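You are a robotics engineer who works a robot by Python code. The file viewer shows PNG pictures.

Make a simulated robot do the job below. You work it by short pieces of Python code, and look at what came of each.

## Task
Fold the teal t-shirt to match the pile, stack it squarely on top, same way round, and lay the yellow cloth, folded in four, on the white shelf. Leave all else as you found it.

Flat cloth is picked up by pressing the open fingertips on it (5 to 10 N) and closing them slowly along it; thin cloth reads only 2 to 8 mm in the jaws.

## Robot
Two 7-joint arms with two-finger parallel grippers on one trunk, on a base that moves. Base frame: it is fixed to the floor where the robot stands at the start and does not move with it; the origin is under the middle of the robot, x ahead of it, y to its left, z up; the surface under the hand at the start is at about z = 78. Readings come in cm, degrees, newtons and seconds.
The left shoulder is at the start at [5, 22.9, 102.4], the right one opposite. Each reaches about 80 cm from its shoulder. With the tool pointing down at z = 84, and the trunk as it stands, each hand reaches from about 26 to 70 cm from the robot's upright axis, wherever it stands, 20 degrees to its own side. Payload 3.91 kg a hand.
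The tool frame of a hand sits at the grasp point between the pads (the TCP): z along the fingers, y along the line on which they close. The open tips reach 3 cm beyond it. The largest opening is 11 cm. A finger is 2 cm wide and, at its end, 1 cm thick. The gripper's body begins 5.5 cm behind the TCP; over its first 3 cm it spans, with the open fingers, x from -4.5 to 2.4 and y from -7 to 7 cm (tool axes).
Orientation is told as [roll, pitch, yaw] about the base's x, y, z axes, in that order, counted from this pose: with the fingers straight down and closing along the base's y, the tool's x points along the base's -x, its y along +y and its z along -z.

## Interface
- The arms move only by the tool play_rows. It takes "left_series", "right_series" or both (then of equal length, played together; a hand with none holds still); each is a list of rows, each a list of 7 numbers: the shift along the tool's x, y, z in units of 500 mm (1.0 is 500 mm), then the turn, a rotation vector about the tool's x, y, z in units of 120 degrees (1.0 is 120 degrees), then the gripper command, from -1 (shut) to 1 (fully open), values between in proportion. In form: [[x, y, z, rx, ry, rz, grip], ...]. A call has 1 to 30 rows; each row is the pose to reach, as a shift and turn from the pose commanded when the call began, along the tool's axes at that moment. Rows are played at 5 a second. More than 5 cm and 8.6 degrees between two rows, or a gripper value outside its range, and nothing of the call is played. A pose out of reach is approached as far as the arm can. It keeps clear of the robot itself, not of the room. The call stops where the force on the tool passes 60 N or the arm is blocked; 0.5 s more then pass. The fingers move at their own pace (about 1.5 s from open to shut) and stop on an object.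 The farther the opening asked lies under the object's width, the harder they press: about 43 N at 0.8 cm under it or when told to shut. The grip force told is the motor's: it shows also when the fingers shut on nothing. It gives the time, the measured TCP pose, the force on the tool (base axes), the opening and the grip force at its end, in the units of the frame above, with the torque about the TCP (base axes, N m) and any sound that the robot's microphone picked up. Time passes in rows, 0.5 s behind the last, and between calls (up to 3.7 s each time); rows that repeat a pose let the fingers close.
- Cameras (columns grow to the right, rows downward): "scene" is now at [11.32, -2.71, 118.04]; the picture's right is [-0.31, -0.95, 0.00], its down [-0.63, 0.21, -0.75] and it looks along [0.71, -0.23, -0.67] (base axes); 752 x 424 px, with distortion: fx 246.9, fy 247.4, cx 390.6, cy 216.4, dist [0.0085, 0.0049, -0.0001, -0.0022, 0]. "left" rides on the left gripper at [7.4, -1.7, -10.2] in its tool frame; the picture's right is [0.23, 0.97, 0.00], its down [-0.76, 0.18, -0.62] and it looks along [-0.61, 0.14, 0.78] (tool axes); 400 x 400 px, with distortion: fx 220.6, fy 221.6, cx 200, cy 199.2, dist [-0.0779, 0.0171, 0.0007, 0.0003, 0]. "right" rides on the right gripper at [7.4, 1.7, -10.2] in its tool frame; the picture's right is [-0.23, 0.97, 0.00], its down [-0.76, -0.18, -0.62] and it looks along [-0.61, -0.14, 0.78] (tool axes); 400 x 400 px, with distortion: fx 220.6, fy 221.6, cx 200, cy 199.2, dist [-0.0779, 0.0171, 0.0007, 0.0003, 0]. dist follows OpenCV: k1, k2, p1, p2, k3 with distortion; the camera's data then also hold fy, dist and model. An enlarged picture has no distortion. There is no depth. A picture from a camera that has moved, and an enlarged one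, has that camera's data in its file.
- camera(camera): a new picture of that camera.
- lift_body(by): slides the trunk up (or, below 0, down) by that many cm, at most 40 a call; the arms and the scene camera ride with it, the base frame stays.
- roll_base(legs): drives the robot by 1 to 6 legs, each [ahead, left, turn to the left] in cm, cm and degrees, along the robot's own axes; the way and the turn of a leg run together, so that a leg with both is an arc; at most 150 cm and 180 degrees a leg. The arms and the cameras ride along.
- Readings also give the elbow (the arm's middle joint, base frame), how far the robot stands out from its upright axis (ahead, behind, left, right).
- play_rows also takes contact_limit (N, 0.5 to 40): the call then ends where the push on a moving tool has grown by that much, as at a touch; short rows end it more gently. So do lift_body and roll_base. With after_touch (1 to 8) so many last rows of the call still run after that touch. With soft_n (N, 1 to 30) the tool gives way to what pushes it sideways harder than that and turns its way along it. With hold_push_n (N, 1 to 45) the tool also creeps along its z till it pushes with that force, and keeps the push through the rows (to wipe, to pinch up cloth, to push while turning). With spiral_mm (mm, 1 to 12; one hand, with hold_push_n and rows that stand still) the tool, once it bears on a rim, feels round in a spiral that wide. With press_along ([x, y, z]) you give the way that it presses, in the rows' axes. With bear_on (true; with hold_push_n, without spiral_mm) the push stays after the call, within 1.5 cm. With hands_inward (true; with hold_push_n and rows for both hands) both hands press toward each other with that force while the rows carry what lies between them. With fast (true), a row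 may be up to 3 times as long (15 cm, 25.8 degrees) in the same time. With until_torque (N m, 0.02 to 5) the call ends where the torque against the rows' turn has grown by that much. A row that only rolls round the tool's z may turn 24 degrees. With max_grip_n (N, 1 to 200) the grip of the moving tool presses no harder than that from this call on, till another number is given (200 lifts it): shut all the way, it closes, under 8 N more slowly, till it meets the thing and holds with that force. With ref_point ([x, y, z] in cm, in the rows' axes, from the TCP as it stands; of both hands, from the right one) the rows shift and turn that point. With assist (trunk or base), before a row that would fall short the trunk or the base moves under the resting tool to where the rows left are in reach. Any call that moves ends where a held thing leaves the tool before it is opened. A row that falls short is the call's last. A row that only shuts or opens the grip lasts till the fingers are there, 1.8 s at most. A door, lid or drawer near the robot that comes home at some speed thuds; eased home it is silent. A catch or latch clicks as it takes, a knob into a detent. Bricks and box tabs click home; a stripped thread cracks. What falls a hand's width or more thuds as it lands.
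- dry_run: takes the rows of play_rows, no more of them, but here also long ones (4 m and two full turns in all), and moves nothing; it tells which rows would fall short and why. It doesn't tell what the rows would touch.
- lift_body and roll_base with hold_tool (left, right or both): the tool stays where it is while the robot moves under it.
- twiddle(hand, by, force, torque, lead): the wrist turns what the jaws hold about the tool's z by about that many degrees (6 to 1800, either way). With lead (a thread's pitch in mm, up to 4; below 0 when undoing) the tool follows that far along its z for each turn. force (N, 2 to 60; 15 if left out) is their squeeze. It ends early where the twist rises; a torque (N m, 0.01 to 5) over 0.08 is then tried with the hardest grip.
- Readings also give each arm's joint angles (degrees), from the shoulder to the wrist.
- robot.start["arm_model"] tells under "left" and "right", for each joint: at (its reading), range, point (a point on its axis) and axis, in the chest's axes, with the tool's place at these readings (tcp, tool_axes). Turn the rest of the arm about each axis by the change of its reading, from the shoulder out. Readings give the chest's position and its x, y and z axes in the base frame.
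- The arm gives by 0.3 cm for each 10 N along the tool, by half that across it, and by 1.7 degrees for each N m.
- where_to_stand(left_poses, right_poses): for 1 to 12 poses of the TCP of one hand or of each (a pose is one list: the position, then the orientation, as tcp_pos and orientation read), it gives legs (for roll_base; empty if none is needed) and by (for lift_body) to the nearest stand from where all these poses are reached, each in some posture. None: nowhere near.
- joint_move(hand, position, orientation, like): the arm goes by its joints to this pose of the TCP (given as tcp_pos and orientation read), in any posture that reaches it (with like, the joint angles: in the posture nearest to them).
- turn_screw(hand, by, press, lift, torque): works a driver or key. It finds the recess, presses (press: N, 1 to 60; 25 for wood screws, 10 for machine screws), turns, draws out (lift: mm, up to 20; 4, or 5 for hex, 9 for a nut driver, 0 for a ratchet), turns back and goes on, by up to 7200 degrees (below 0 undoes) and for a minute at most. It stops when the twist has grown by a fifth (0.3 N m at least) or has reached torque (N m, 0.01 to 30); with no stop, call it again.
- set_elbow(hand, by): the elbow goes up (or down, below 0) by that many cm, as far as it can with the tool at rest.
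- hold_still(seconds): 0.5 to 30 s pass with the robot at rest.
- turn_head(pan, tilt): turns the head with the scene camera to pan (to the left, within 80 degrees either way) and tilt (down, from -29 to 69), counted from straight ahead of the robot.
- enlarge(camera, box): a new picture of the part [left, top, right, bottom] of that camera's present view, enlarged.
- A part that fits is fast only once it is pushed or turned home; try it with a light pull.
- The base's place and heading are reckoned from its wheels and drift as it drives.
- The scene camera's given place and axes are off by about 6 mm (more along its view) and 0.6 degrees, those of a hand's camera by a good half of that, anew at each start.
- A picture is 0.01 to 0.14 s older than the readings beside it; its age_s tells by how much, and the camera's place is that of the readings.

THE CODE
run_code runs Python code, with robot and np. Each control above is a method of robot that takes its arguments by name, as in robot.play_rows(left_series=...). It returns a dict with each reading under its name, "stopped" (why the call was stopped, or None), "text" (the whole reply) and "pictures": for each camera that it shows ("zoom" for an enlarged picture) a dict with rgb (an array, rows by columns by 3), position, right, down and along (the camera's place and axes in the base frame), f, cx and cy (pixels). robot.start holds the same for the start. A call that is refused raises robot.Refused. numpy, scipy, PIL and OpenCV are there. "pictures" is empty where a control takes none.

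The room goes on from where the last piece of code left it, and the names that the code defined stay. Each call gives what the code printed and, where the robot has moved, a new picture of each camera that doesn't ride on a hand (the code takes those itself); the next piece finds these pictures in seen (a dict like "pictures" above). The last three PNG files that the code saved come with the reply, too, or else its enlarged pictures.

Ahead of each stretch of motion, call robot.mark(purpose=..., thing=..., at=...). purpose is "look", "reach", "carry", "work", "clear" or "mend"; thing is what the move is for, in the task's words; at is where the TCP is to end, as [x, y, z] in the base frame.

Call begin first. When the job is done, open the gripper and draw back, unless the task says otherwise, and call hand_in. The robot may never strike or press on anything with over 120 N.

Request:
begin()

```text
The code runs in /workdir/runs/start0.
t: 0.0
left_tcp_pos: [48.05, 3.94, 98.38]
left_orientation: [-0.2, -0.4, 0.0]
left_ft_force: [0.0, 0.0, 0.0]
left_wrist_torque: [0.0, 0.0, 0.0]
left_opening: 11.0
left_gripper_force: 0.1
left_joint angles: [105.7, 16.7, -84.9, 80.3, -76.9, 101.4, -114.4]
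left_elbow: [34.09, 29.89, 110.81]
right_tcp_pos: [34.11, -29.16, 99.05]
right_orientation: [0.1, 0.0, 0.4]
right_ft_force: [0.0, 0.0, 0.0]
right_wrist_torque: [0.0, 0.0, 0.0]
right_opening: 11.0
right_gripper_force: 0.1
right_joint angles: [144.9, 66.9, -121.0, 120.8, -62.7, 97.7, -130.4]
right_elbow: [13.73, -50.69, 113.1]
trunk travel left (down, up): [-24.4, 25.9]
robot x, y, heading: [-0.19, -0.26, 0.1]
stands out: [52.0, 30.0, 36.0, 58.0]
chest position: [0.0, -0.01, 102.44]
chest axes: [[1.0, 0.0, 0.0], [0.0, 1.0, 0.0], [0.0, 0.0, 1.0]]
head pan, tilt: [-17.9, 41.8]
at 0 s; pictures: scene
```

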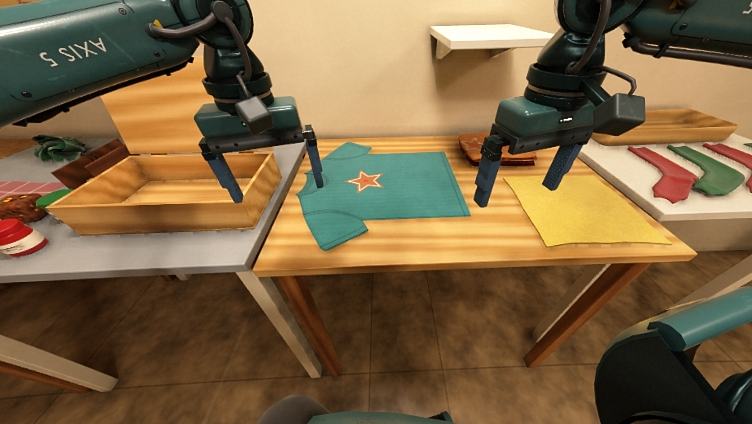

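```python
from PIL import Image
import cv2, json
print(robot.start.keys())
p=robot.start['pictures']['scene']
print({k:v for k,v in p.items() if k!='rgb'})
print(robot.start['arm_model'])
def save(p,name,s=1):
    im=Image.fromarray(np.array(p['rgb']).astype(np.uint8))
    if s!=1: im=im.resize((int(im.width*s),int(im.height*s)),Image.LANCZOS)
    im.save(name)
z=robot.enlarge(camera='scene',box=[270,90,510,290])
Z0=z['pictures']['zoom'];print({k:(v if k!='rgb' else v.shape) for k,v in Z0.items()})
save(Z0,'z0.png')
L0=robot.camera(camera='left')['pictures']['left'];save(L0,'l0.png',2)
R0=robot.camera(camera='right')['pictures']['right'];save(R0,'r0.png',2)
```

```text
dict_keys(['stopped', 'text', 't', 'left_tcp_pos', 'left_orientation', 'left_ft_force', 'left_wrist_torque', 'left_opening', 'left_gripper_force', 'left_joint angles', 'left_elbow', 'right_tcp_pos', 'right_orientation', 'right_ft_force', 'right_wrist_torque', 'right_opening', 'right_gripper_force', 'right_joint angles', 'right_elbow', 'trunk travel left (down, up)', 'robot x, y, heading', 'stands out', 'chest position', 'chest axes', 'head pan, tilt', 'pictures', 'arm_model'])
{'position': array([ 11.32,  -2.71, 118.04]), 'right': array([-0.3076, -0.9515,  0.    ]), 'down': array([-0.6346,  0.2052, -0.7451]), 'along': array([ 0.709 , -0.2292, -0.667 ]), 'f': 246.9, 'cx': 390.6, 'cy': 216.4, 'fy': 247.4, 'dist': array([ 0.0085,  0.0049, -0.0001, -0.0022,  0.    ]), 'model': 'radial', 'age_s': 0.019}
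{'left': {'at': [105.69, 16.65, -84.89, 80.32, -76.85, 101.42, -114.35], 'range': [[-66.0, 170.0], [-23.0, 147.0], [-147.0, 147.0], [2.0, 144.0], [-164.0, 164.0], [-115.0, 115.0], [-172.0, 172.0]], 'point': [[5.0, 16.46, 0.0], [5.0, 22.9, 0.0], [13.58, 25.57, 2.41], [34.09, 29.88, 8.36], [39.69, 22.19, 10.78], [47.9, 3.99, 14.94], [47.94, 3.97, 9.44]], 'axis': [[0.0, -1.0, 0.0], [-0.2705, 0.0, 0.9627], [-0.9223, -0.2866, -0.2592], [0.294, -0.0853, -0.952], [-0.4023, 0.8924, -0.2042], [0.9112, 0.412, 0.0055], [-0.0076, 0.0035, 1.0]], 'slides': [False, False, False, False, False, False, False], 'tcp': [48.04, 3.92, -4.06], 'tool_axes': [[-1.0, 0.0004, -0.0076], [0.0004, 1.0, -0.0035], [0.0076, -0.0035, -1.0]]}, 'right': {'at': [144.89, 66.89, -121.02, 120.78, -62.68, 97.72, -130.38], 'range': [[-66.0, 170.0], [-23.0, 147.0], [-147.0, 147.0], [2.0, 144.0], [-164.0, 164.0], [-115.0, 115.0], [-172.0, 172.0]], 'point': [[5.0, -16.46, 0.0], [5.0, -22.9, 0.0], [7.1, -31.45, 2.99], [13.75, -50.74, 10.65], [21.14, -44.68, 12.86], [34.12, -29.18, 15.61], [34.12, -29.18, 10.11]], 'axis': [[0.0, -1.0, 0.0], [0.8181, 0.0, -0.5751], [0.2258, -0.9197, 0.3212], [-0.4285, 0.2023, 0.8806], [0.6362, 0.7597, 0.135], [-0.7667, 0.642, 0.0007], [-0.0001, 0.0009, -1.0]], 'slides': [False, False, False, False, False, False, False], 'tcp': [34.11, -29.17, -3.39], 'tool_axes': [[-1.0, -0.0078, 0.0001], [-0.0078, 1.0, 0.0009], [-0.0001, 0.0009, -1.0]]}}
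{'position': array([ 11.32,  -2.71, 118.04]), 'right': array([-0.3076, -0.9515,  0.    ]), 'down': array([-0.6346,  0.2052, -0.7451]), 'along': array([ 0.709 , -0.2292, -0.667 ]), 'f': 521.3, 'cx': 376.4, 'cy': 265.6, 'age_s': 0.019, 'rgb': (421, 752, 3)}
at 0 s; pictures: z0.png, l0.png, r0.png
```

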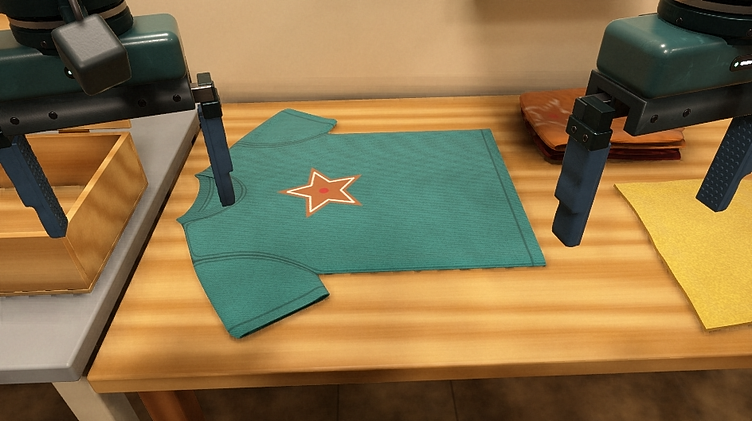

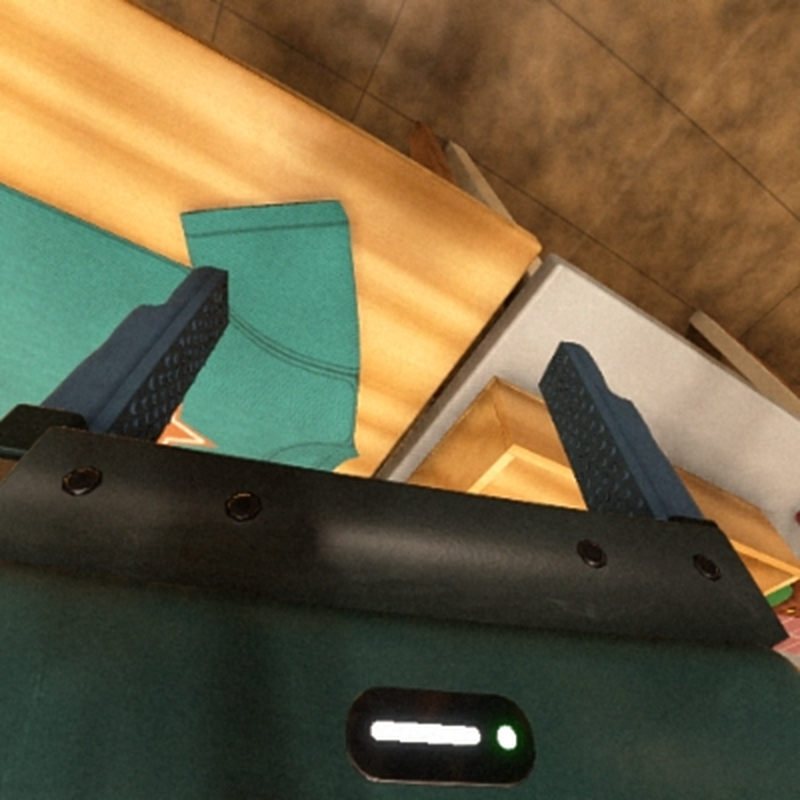

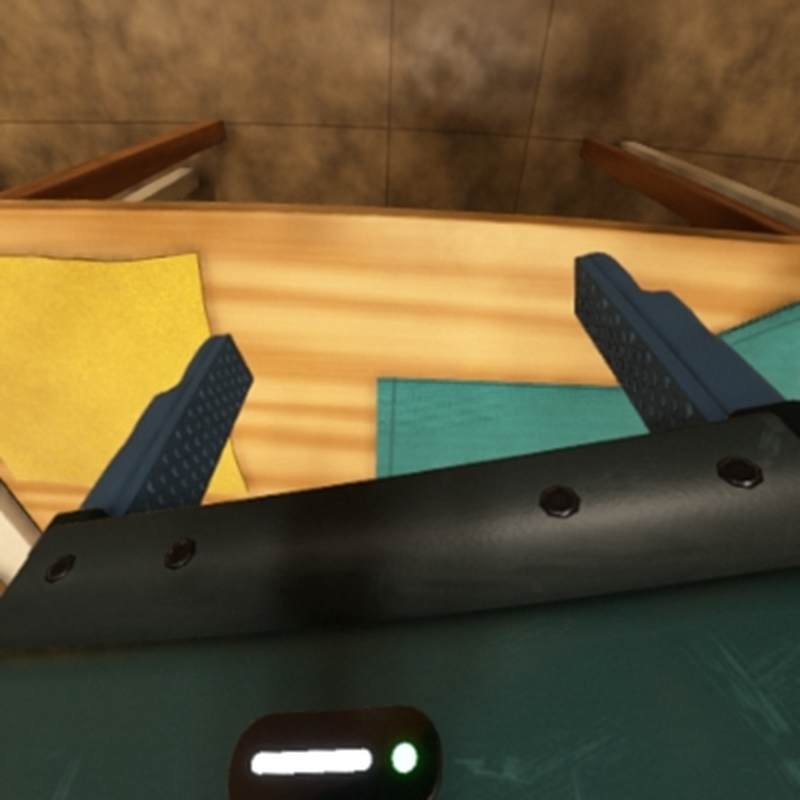

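```python
def proj(p,P):
    P=np.atleast_2d(np.array(P,float))-p['position']
    x=P@p['right'];y=P@p['down'];z=P@p['along']
    x=x/z;y=y/z
    if 'dist' in p and p['dist'] is not None:
        k1,k2,p1,p2,k3=p['dist'];r2=x*x+y*y
        r2c=np.minimum(r2,4)
        f=1+k1*r2c+k2*r2c**2+k3*r2c**3
        x,y=x*f+2*p1*x*y+p2*(r2+2*x*x), y*f+p1*(r2+2*y*y)+2*p2*x*y
    u=p['f']*x+p['cx'];v=p.get('fy',p['f'])*y+p['cy']
    u[z<=0]=-1e4
    return np.stack([u,v],1)
def ray(p,uv):
    uv=np.atleast_2d(np.array(uv,float))
    K=np.array([[p['f'],0,p['cx']],[0,p.get('fy',p['f']),p['cy']],[0,0,1]])
    d=np.array(p.get('dist',np.zeros(5)),float)
    n=cv2.undistortPointsIter(uv.reshape(-1,1,2),K,d,None,None,(cv2.TERM_CRITERIA_COUNT,50,0)).reshape(-1,2)
    return n[:,:1]*p['right']+n[:,1:]*p['down']+p['along']
def unproj(p,uv,z=78):
    r=ray(p,uv);t=(z-p['position'][2])/r[:,2]
    return p['position']+r*t[:,None]
def ortho(p,xr,yr,z=78,s=10,name=None,grid=5):
    # up=+x , left=+y
    xs=np.arange(xr[1],xr[0],-1/s);ys=np.arange(yr[1],yr[0],-1/s)
    X,Y=np.meshgrid(xs,ys,indexing='ij')
    uv=proj(p,np.stack([X.ravel(),Y.ravel(),np.full(X.size,z)],1)).astype(np.float32)
    im=cv2.remap(np.array(p['rgb']).astype(np.uint8),uv[:,0].reshape(X.shape),uv[:,1].reshape(X.shape),cv2.INTER_CUBIC)
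    im=np.ascontiguousarray(im)
    if grid:
        o=im.copy()
        for x in range(int(np.ceil(xr[0]/grid))*grid,int(xr[1])+1,grid):
            r=int(round((xr[1]-x)*s));cv2.line(o,(0,r),(im.shape[1],r),(255,255,255),1);cv2.putText(im,str(x),(2,r-2),0,0.4,(0,0,255),1);cv2.putText(o,str(x),(2,r-2),0,0.4,(0,0,255),1)
        for y in range(int(np.ceil(yr[0]/grid))*grid,int(yr[1])+1,grid):
            c=int(round((yr[1]-y)*s));cv2.line(o,(c,0),(c,im.shape[0]),(255,255,255),1);cv2.putText(im,str(y),(c+2,12),0,0.4,(0,0,255),1);cv2.putText(o,str(y),(c+2,12),0,0.4,(0,0,255),1)
        im=cv2.addWeighted(im,0.75,o,0.25,0)
    if name: Image.fromarray(im).save(name)
    return im
S0=robot.camera(camera='scene')['pictures']['scene']
ortho(S0,(0,90),(-100,30),name='o0.png',s=9)
z=robot.enlarge(camera='scene',box=[440,115,560,185]);Z1=z['pictures']['zoom'];save(Z1,'z1.png',1.5)
z=robot.enlarge(camera='scene',box=[400,0,600,110]);Z2=z['pictures']['zoom'];save(Z2,'z2.png',1.5)
```

```text
at 0 s; pictures: o0.png, z1.png, z2.png
```

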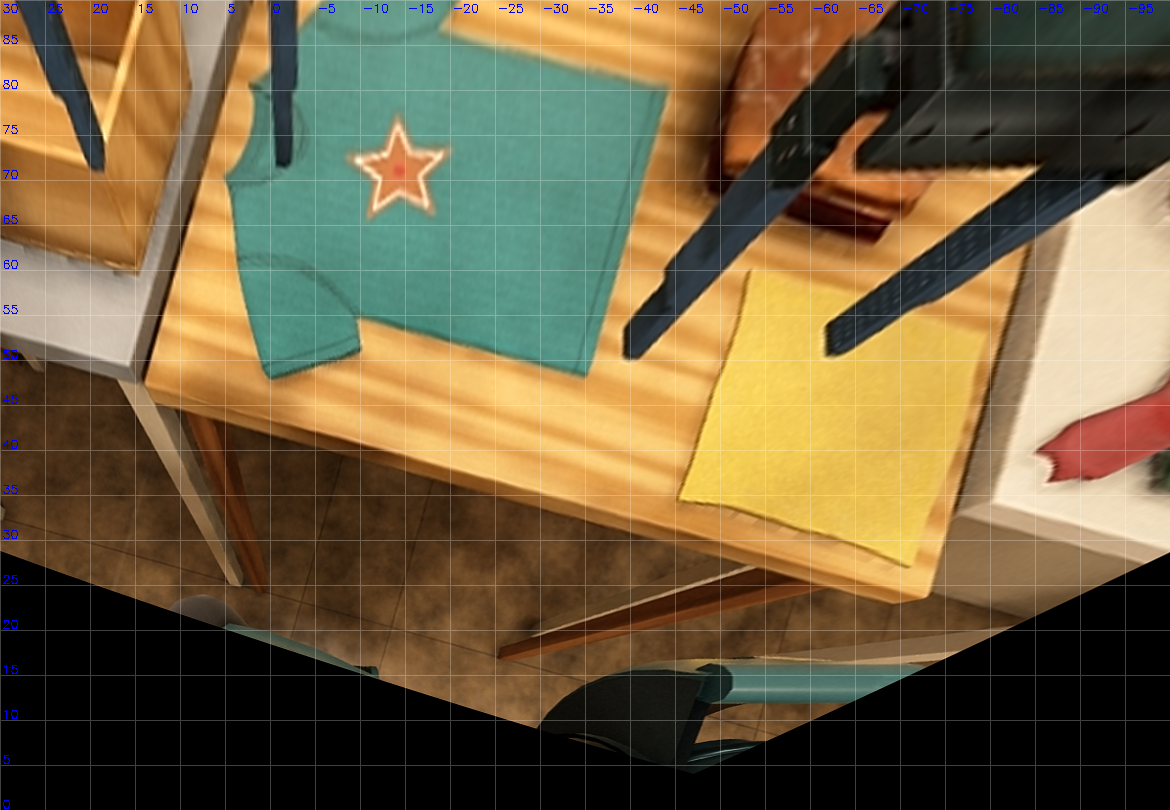

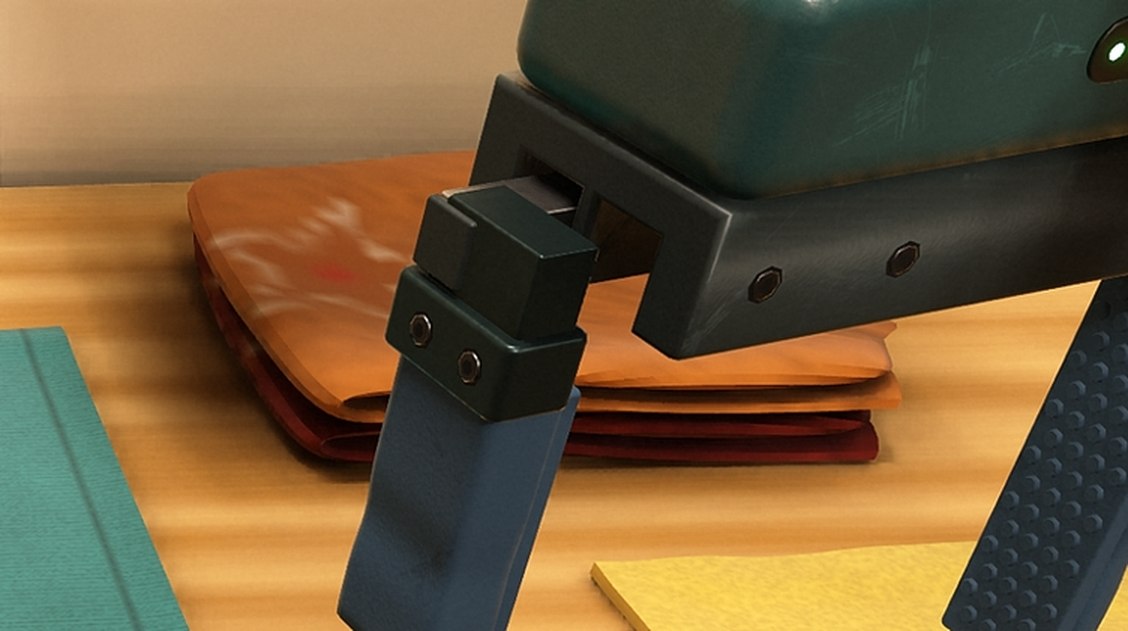

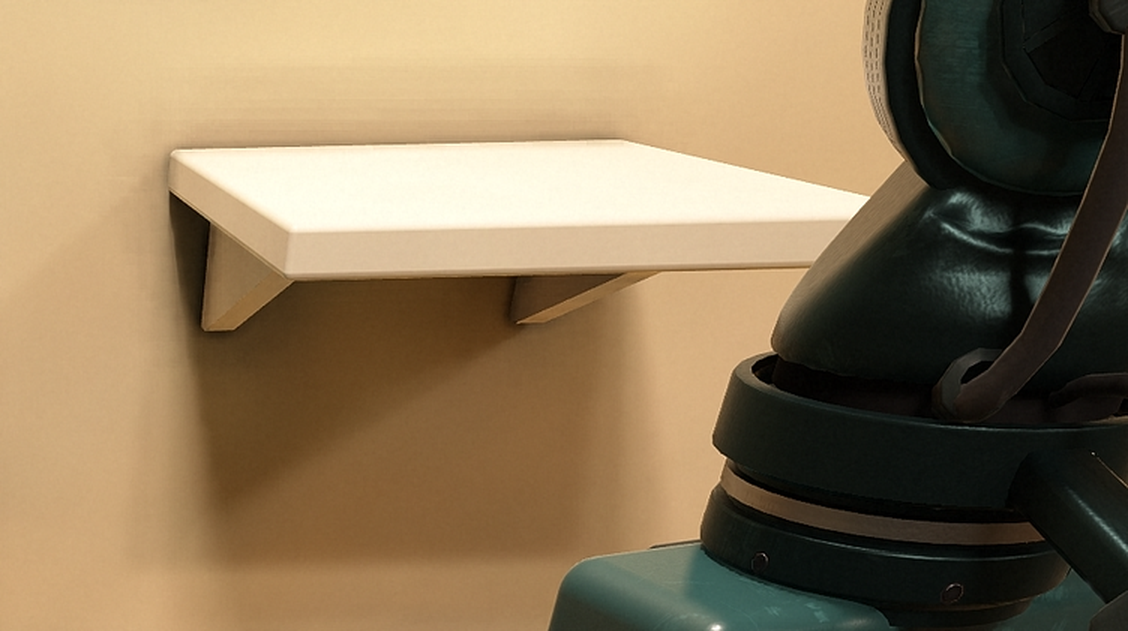

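```python
z=robot.enlarge(camera='scene',box=[290,195,400,260]);Za=z['pictures']['zoom'];save(Za,'z1.png',1.5)
z=robot.enlarge(camera='scene',box=[285,135,400,205]);Zb=z['pictures']['zoom'];save(Zb,'z2.png',1.5)
z=robot.enlarge(camera='left',box=[70,80,210,250]);Zc=z['pictures']['zoom'];save(Zc,'z3.png',2)
```

```text
at 0 s; pictures: z1.png, z2.png, z3.png
```

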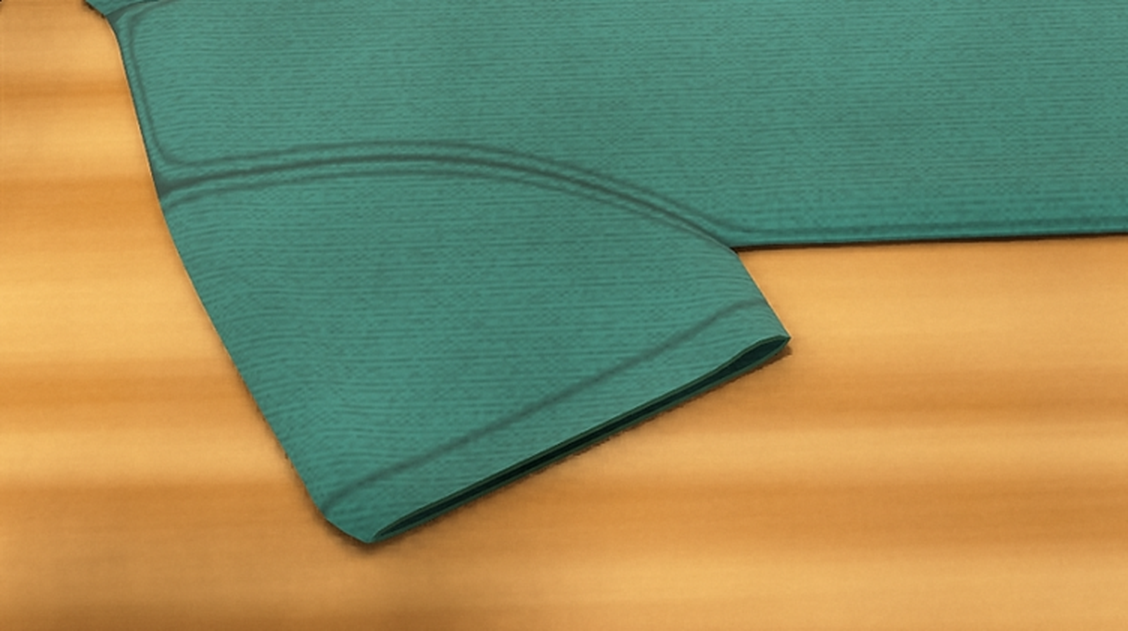

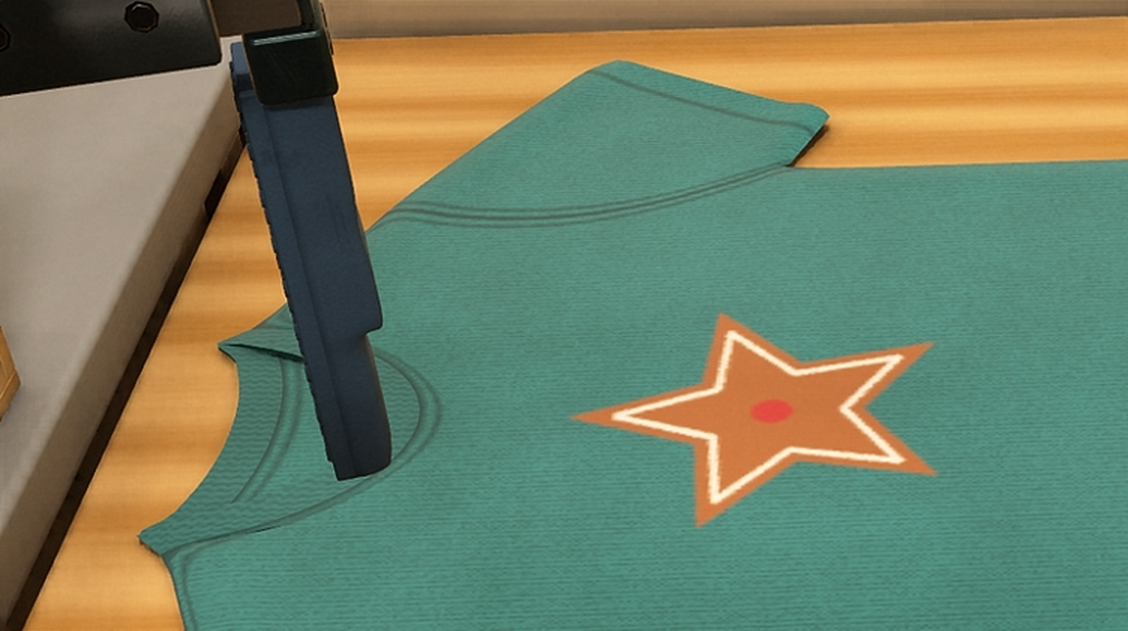

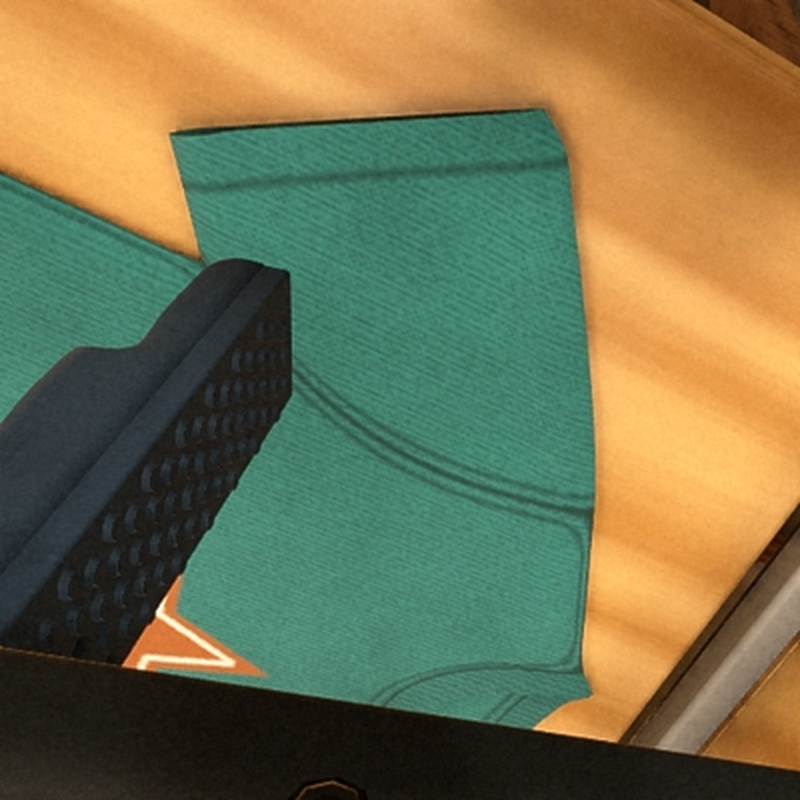

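```python
z=robot.enlarge(camera='scene',box=[220,250,620,424]);Za=z['pictures']['zoom'];save(Za,'z1.png',1.5)
z=robot.enlarge(camera='scene',box=[240,120,720,290]);Zb=z['pictures']['zoom'];save(Zb,'z2.png',2)
ortho(S0,(15,110),(-95,25),name='o0.png',s=10)
```

```text
at 0 s; pictures: z1.png, z2.png, o0.png
```

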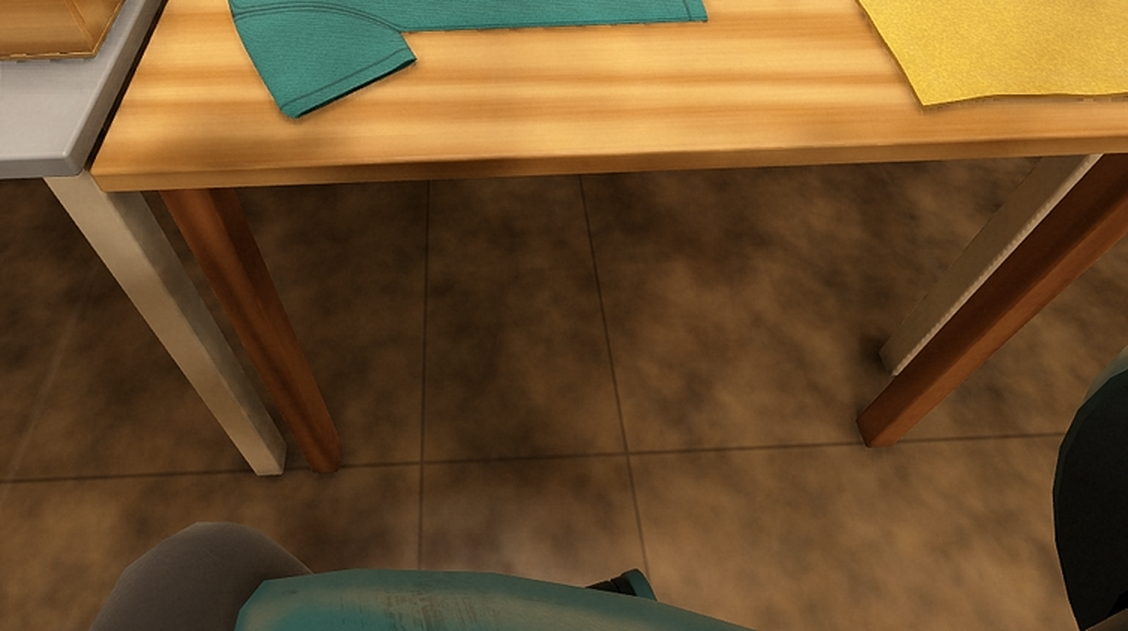

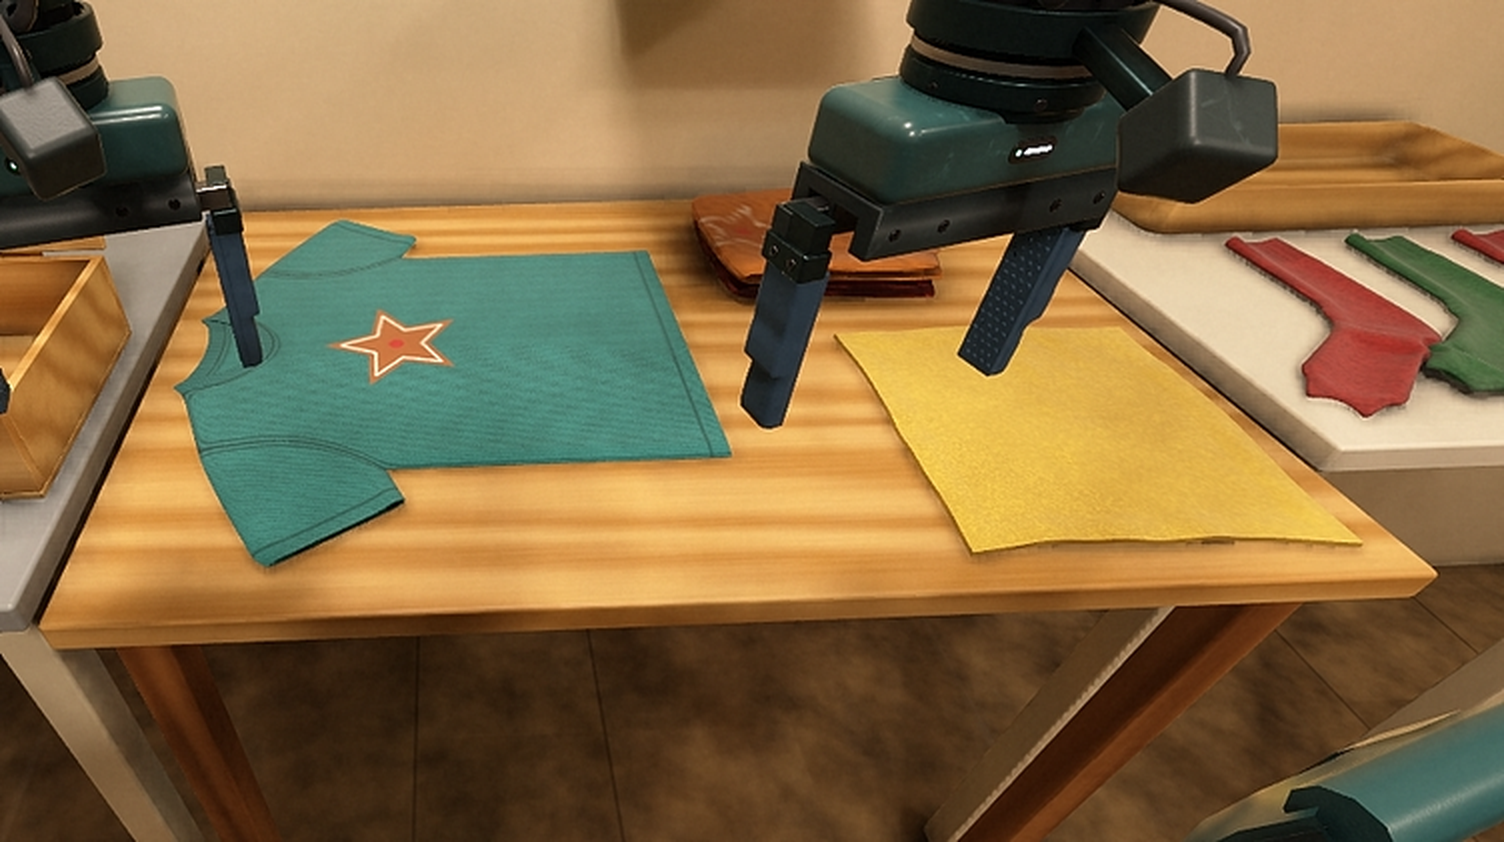

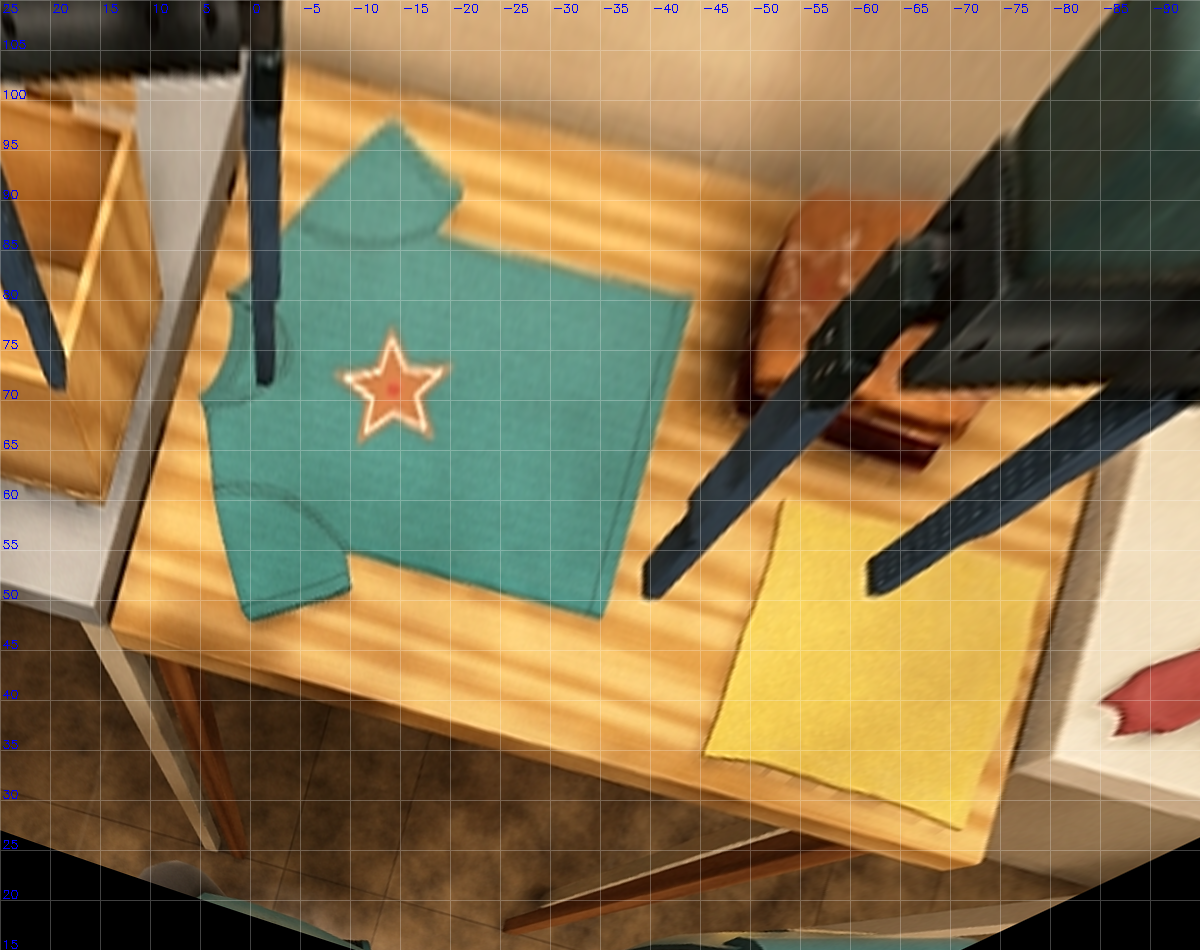

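```python
a=ortho(R0,(-10,70),(-80,60),z=20,s=4);b=ortho(L0,(-10,70),(-80,60),z=20,s=4);c=ortho(S0,(-10,70),(-80,60),z=20,s=4)
Image.fromarray(np.vstack([a,b,c])).save('o0.png')
Zb2=Zb
pts={'FL':(47,605),'FR':(1436,574),'BL':(215,211),'B2':(690,198),'hemN':(732,456),'hemF':(648,251),'pitN':(387,468),'pitF':(403,258),'slN1':(268,567),'slN2':(405,502),'slF1':(343,220),'slF2':(416,240),'neckN':(175,387),'neckF':(202,319),'shN':(201,453),'shF':(260,277),'star':(397,343),'y1':(972,552),'y2':(1362,544),'y3':(1120,327),'y4':(835,335)}
for k,v in pts.items(): print(k,unproj(Zb,np.array(v)/2-0.25,78.2).round(1))
```

```text
FL [[48.7 13.5 78.2]]
FR [[ 23.6 -72.4  78.2]]
BL [[104.1  -0.6  78.2]]
B2 [[ 90.2 -55.2  78.2]]
hemN [[ 47.8 -35.   78.2]]
hemF [[ 79.6 -44.2  78.2]]
pitN [[54.6 -9.7 78.2]]
pitF [[ 86.1 -18.8  78.2]]
slN1 [[47.6 -0.1 78.2]]
slN2 [[ 50.7 -10.1  78.2]]
slF1 [[ 97.1 -14.4  78.2]]
slF2 [[ 89.7 -21.1  78.2]]
neckN [[69.9  5.  78.2]]
neckF [[80.3  2.2 78.2]]
shN [[60.6  3.5 78.2]]
shF [[86.7 -3.9 78.2]]
star [[ 70.6 -14.3  78.2]]
y1 [[ 34.4 -45.1  78.2]]
y2 [[ 26.9 -70.7  78.2]]
y3 [[ 52.5 -79.1  78.2]]
y4 [[ 59.5 -53.   78.2]]
at 0 s; pictures: o0.png
```

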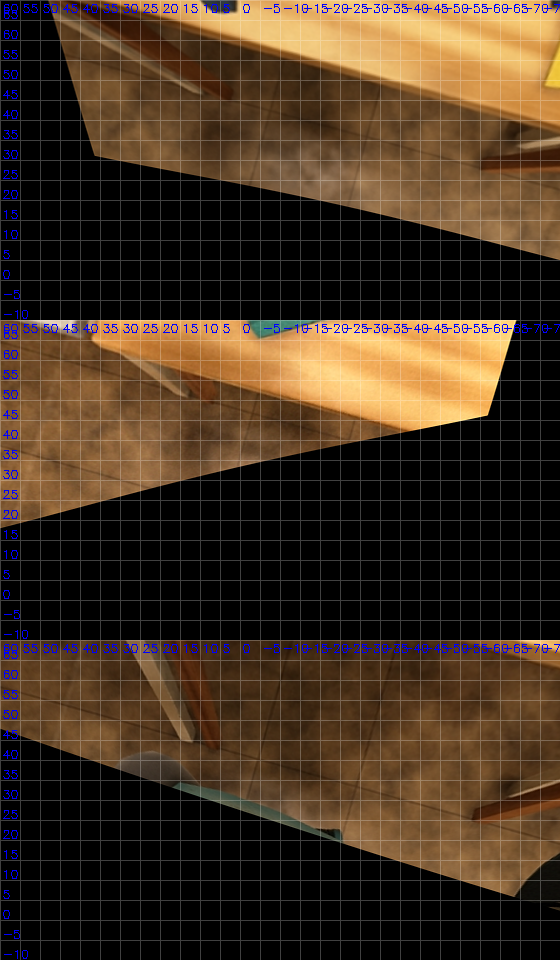

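```python
from scipy.spatial.transform import Rotation as Rot, Slerp
TH=np.radians(-15.3)
RT=Rot.from_rotvec([0,0,TH]).as_matrix()   # table axes in base
def T(p): return np.array(p,float)@RT        # base -> table
def B(p): return np.array(p,float)@RT.T      # table -> base
def tcam(p):
    q=dict(p)
    for k in('position','right','down','along'): q[k]=T(p[k])
    return q
for k,v in pts.items(): print(k,unproj(tcam(Zb),np.array(v)/2-0.25,78.2).round(1))
def onu(p,uv,u):
    r=ray(p,uv);t=(u-p['position'][0])/r[:,0];return p['position']+r*t[:,None]
q=tcam(Z2)
for uw in (101.5,104):
    a=onu(q,np.array([[172,151],[622,140],[170,190],[203,328],[516,322]])/1.5,uw);print(a.round(1))
    print(unproj(q,np.array([[292,232],[868,197]])/1.5,a[0,2]).round(1))
q=tcam(Z1)
print('pile bottom',unproj(q,np.array([[320,462],[878,462],[198,270]])/1.5,78.2).round(1))
for h in (81,82,83):print(h,unproj(q,np.array([[340,400],[895,328],[190,185],[332,273],[470,152]])/1.5,h).round(1))
```

```text
FL [[43.4 25.9 78.2]]
FR [[ 41.8 -63.6  78.2]]
BL [[100.5  26.8  78.2]]
B2 [[101.6 -29.5  78.2]]
hemN [[ 55.3 -21.1  78.2]]
hemF [[ 88.4 -21.6  78.2]]
pitN [[55.2  5.1 78.2]]
pitF [[88.   4.6 78.2]]
slN1 [[45.9 12.5 78.2]]
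slN2 [[51.5  3.6 78.2]]
slF1 [[97.5 11.7 78.2]]
slF2 [[92.1  3.3 78.2]]
neckN [[66.1 23.3 78.2]]
neckF [[76.8 23.3 78.2]]
shN [[57.5 19.3 78.2]]
shF [[84.6 19.1 78.2]]
star [[71.9  4.8 78.2]]
y1 [[ 45.1 -34.4  78.2]]
y2 [[ 44.6 -61.1  78.2]]
y3 [[ 71.5 -62.4  78.2]]
y4 [[ 71.4 -35.4  78.2]]
[[101.5 -15.4 110.9]
 [101.5 -38.9 111.3]
 [101.5 -15.5 109.3]
 [101.5 -18.  103.1]
 [101.5 -35.5 103.2]]
[[ 72.1 -14.8 110.9]
 [ 81.1 -40.9 110.9]]
[[104.  -15.8 110.7]
 [104.  -40.  111.1]
 [104.  -15.9 109. ]
 [104.  -18.5 102.7]
 [104.  -36.5 102.8]]
[[ 73.8 -15.3 110.7]
 [ 83.1 -42.1 110.7]]
pile bottom [[ 78.3 -28.4  78.2]
 [ 77.4 -47.7  78.2]
 [ 93.  -28.   78.2]]
81 [[ 77.5 -28.3  81. ]
 [ 81.7 -49.3  81. ]
 [ 94.6 -27.5  81. ]
 [ 86.8 -30.8  81. ]
 [ 97.2 -39.5  81. ]]
82 [[ 75.8 -27.5  82. ]
 [ 79.8 -48.   82. ]
 [ 92.3 -26.8  82. ]
 [ 84.8 -30.   82. ]
 [ 94.9 -38.5  82. ]]
83 [[ 74.  -26.7  83. ]
 [ 77.9 -46.6  83. ]
 [ 90.1 -26.   83. ]
 [ 82.8 -29.1  83. ]
 [ 92.6 -37.4  83. ]]
at 0 s; pictures: none, as the robot has not moved
```

```python
robot.mark(purpose='look',thing='teal t-shirt and the room in front of the base',at=[48.05,3.94,98.38])
r=robot.turn_head(pan=0,tilt=58)
print(r['text'])
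```

```text
t: 1.2
left_tcp_pos: [48.05, 3.94, 98.38]
left_orientation: [-0.2, -0.4, 0.0]
left_ft_force: [0.0, 0.1, 0.1]
left_wrist_torque: [-0.01, 0.0, 0.0]
left_opening: 11.0
left_gripper_force: 0.0
left_joint angles: [105.7, 16.7, -84.9, 80.3, -76.9, 101.4, -114.4]
left_elbow: [34.09, 29.89, 110.81]
right_tcp_pos: [34.11, -29.16, 99.05]
right_orientation: [0.1, 0.0, 0.4]
right_ft_force: [0.0, 0.0, -0.1]
right_wrist_torque: [0.0, 0.0, 0.0]
right_opening: 11.0
right_gripper_force: 0.1
right_joint angles: [144.9, 66.9, -121.0, 120.8, -62.7, 97.7, -130.4]
right_elbow: [13.73, -50.69, 113.1]
trunk travel left (down, up): [-24.4, 25.9]
robot x, y, heading: [-0.19, -0.26, 0.1]
stands out: [52.0, 30.0, 36.0, 58.0]
chest position: [0.0, -0.01, 102.44]
chest axes: [[1.0, 0.0, 0.0], [0.0, 1.0, 0.0], [0.0, 0.0, 1.0]]
head pan, tilt: [0.1, 58.0]
at 1 s; pictures: scene
```

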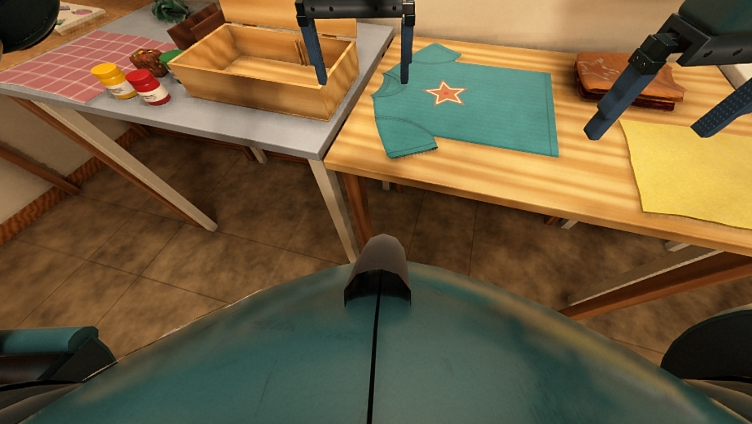

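```python
S1=seen['scene'];print({k:v for k,v in S1.items() if k!='rgb'})
z=robot.enlarge(camera='scene',box=[565,40,695,120]);Z3=z['pictures']['zoom'];save(Z3,'z1.png',1.5)
ortho(tcam(Z3),(68,102),(-55,-20),z=81.5,s=25,name='o0.png')
ortho(tcam(S1),(35,110),(-70,35),z=78.2,s=10,name='o1.png');
```

```text
{'position': array([1.0140e+01, 1.0000e-02, 1.1577e+02]), 'right': array([ 0.0015, -1.    ,  0.    ]), 'down': array([-0.8478, -0.0013, -0.5303]), 'along': array([ 5.303e-01,  8.000e-04, -8.478e-01]), 'f': 246.9, 'cx': 390.6, 'cy': 216.4, 'fy': 247.4, 'dist': array([ 0.0085,  0.0049, -0.0001, -0.0022,  0.    ]), 'model': 'radial', 'age_s': 0.032}
at 1 s; pictures: z1.png, o0.png, o1.png
```

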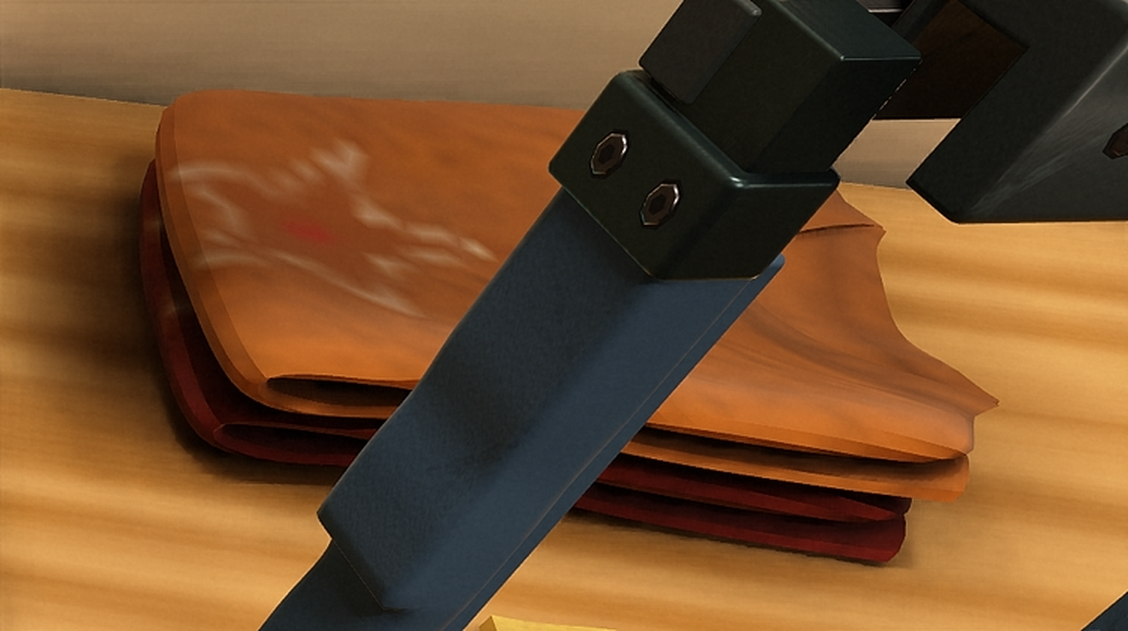

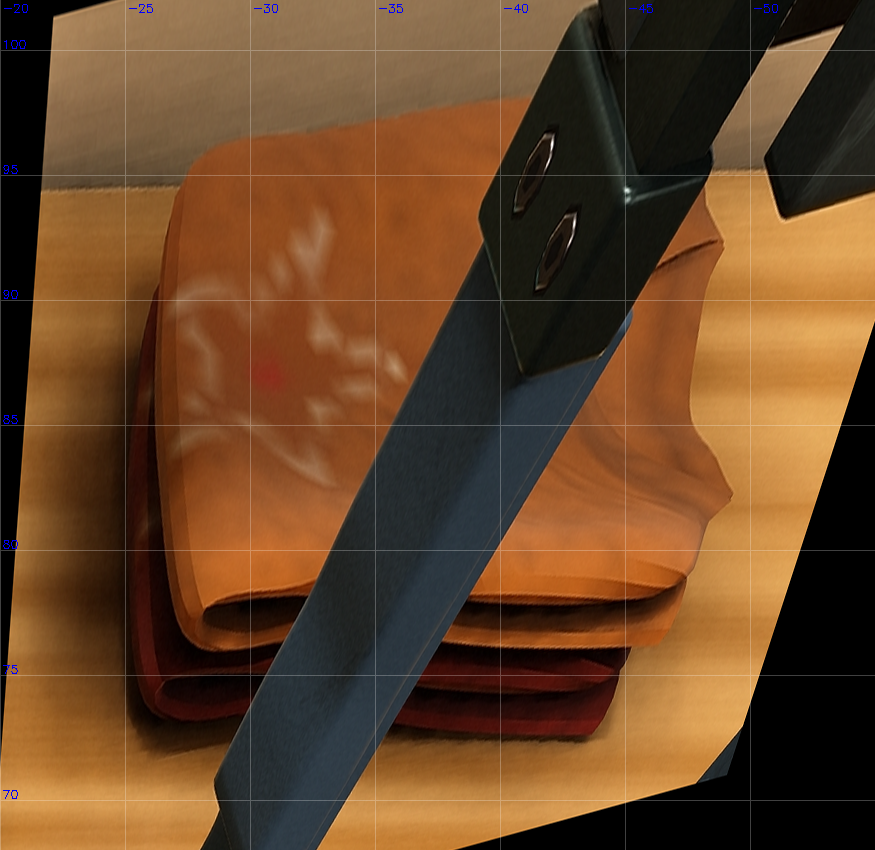

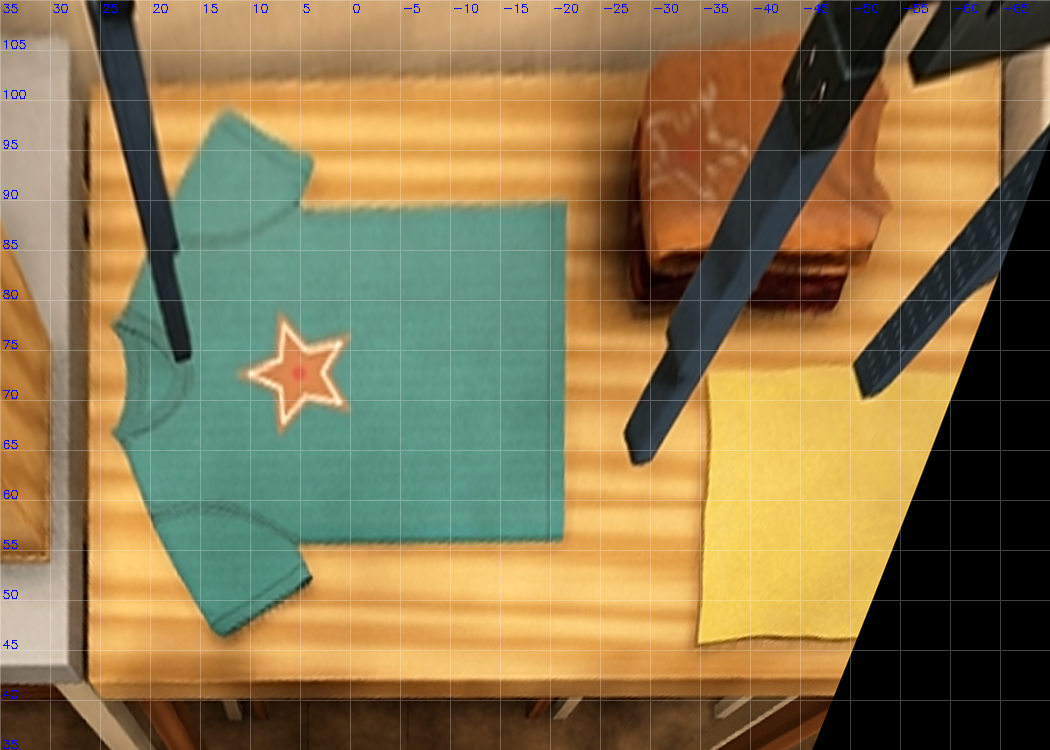

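```python
robot.mark(purpose='reach',thing='teal t-shirt',at=B([68,3,98.4]).round(1).tolist())
r=robot.roll_base(legs=[[19.6,-3.6,-15.3]])
print(r['text'])
r=robot.turn_head(pan=-8,tilt=40)
last=r
```

```text
t: 3.0
left_tcp_pos: [66.47, -14.4, 98.37]
left_orientation: [-0.2, -0.4, -14.5]
left_ft_force: [0.2, -0.1, -0.1]
left_wrist_torque: [0.03, 0.01, 0.01]
left_opening: 11.0
left_gripper_force: 0.0
left_joint angles: [105.7, 16.6, -84.9, 80.3, -76.9, 101.4, -114.4]
left_elbow: [59.4, 14.2, 110.8]
right_tcp_pos: [44.69, -42.94, 99.04]
right_orientation: [0.1, 0.0, -14.1]
right_ft_force: [0.0, -0.1, 0.3]
right_wrist_torque: [0.01, -0.01, 0.0]
right_opening: 11.0
right_gripper_force: 0.1
right_joint angles: [144.9, 66.9, -121.0, 120.8, -62.7, 97.7, -130.4]
right_elbow: [19.58, -58.69, 113.1]
trunk travel left (down, up): [-24.4, 25.9]
robot x, y, heading: [18.94, -6.3, -14.4]
stands out: [52.0, 30.0, 36.0, 58.0]
chest position: [18.98, -6.19, 102.46]
chest axes: [[0.9682, -0.2502, -0.0002], [0.2502, 0.9682, 0.0], [0.0002, -0.0001, 1.0]]
head pan, tilt: [0.1, 58.0]
at 4 s; pictures: scene
```

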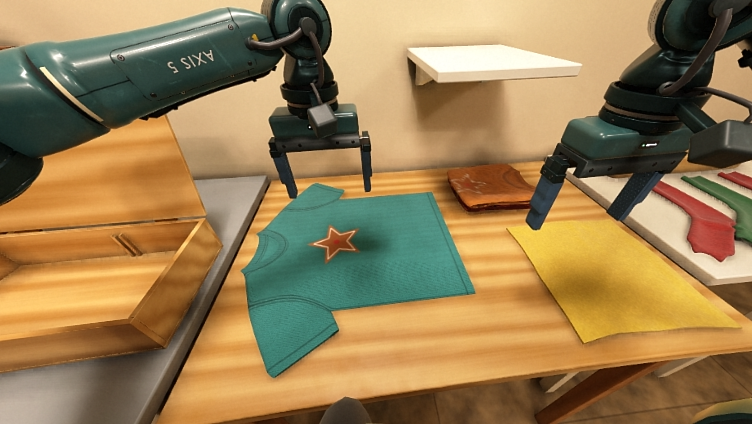

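```python
S2=seen['scene'];print(tcam(S2)['position'])
def zoom(cam,box,name=None,s=1.5):
    z=robot.enlarge(camera=cam,box=box)['pictures']['zoom']
    if name: save(z,name,s)
    return tcam(z)
Z4=zoom('scene',[430,150,560,225],'z1.png')
Z5=zoom('scene',[395,20,595,120],'z2.png')
ortho(tcam(S2),(35,110),(-70,35),z=78.2,s=12,name='o1.png');
```

```text
[ 31.79056235  -2.02302871 118.3       ]
at 4 s; pictures: z1.png, z2.png, o1.png
```

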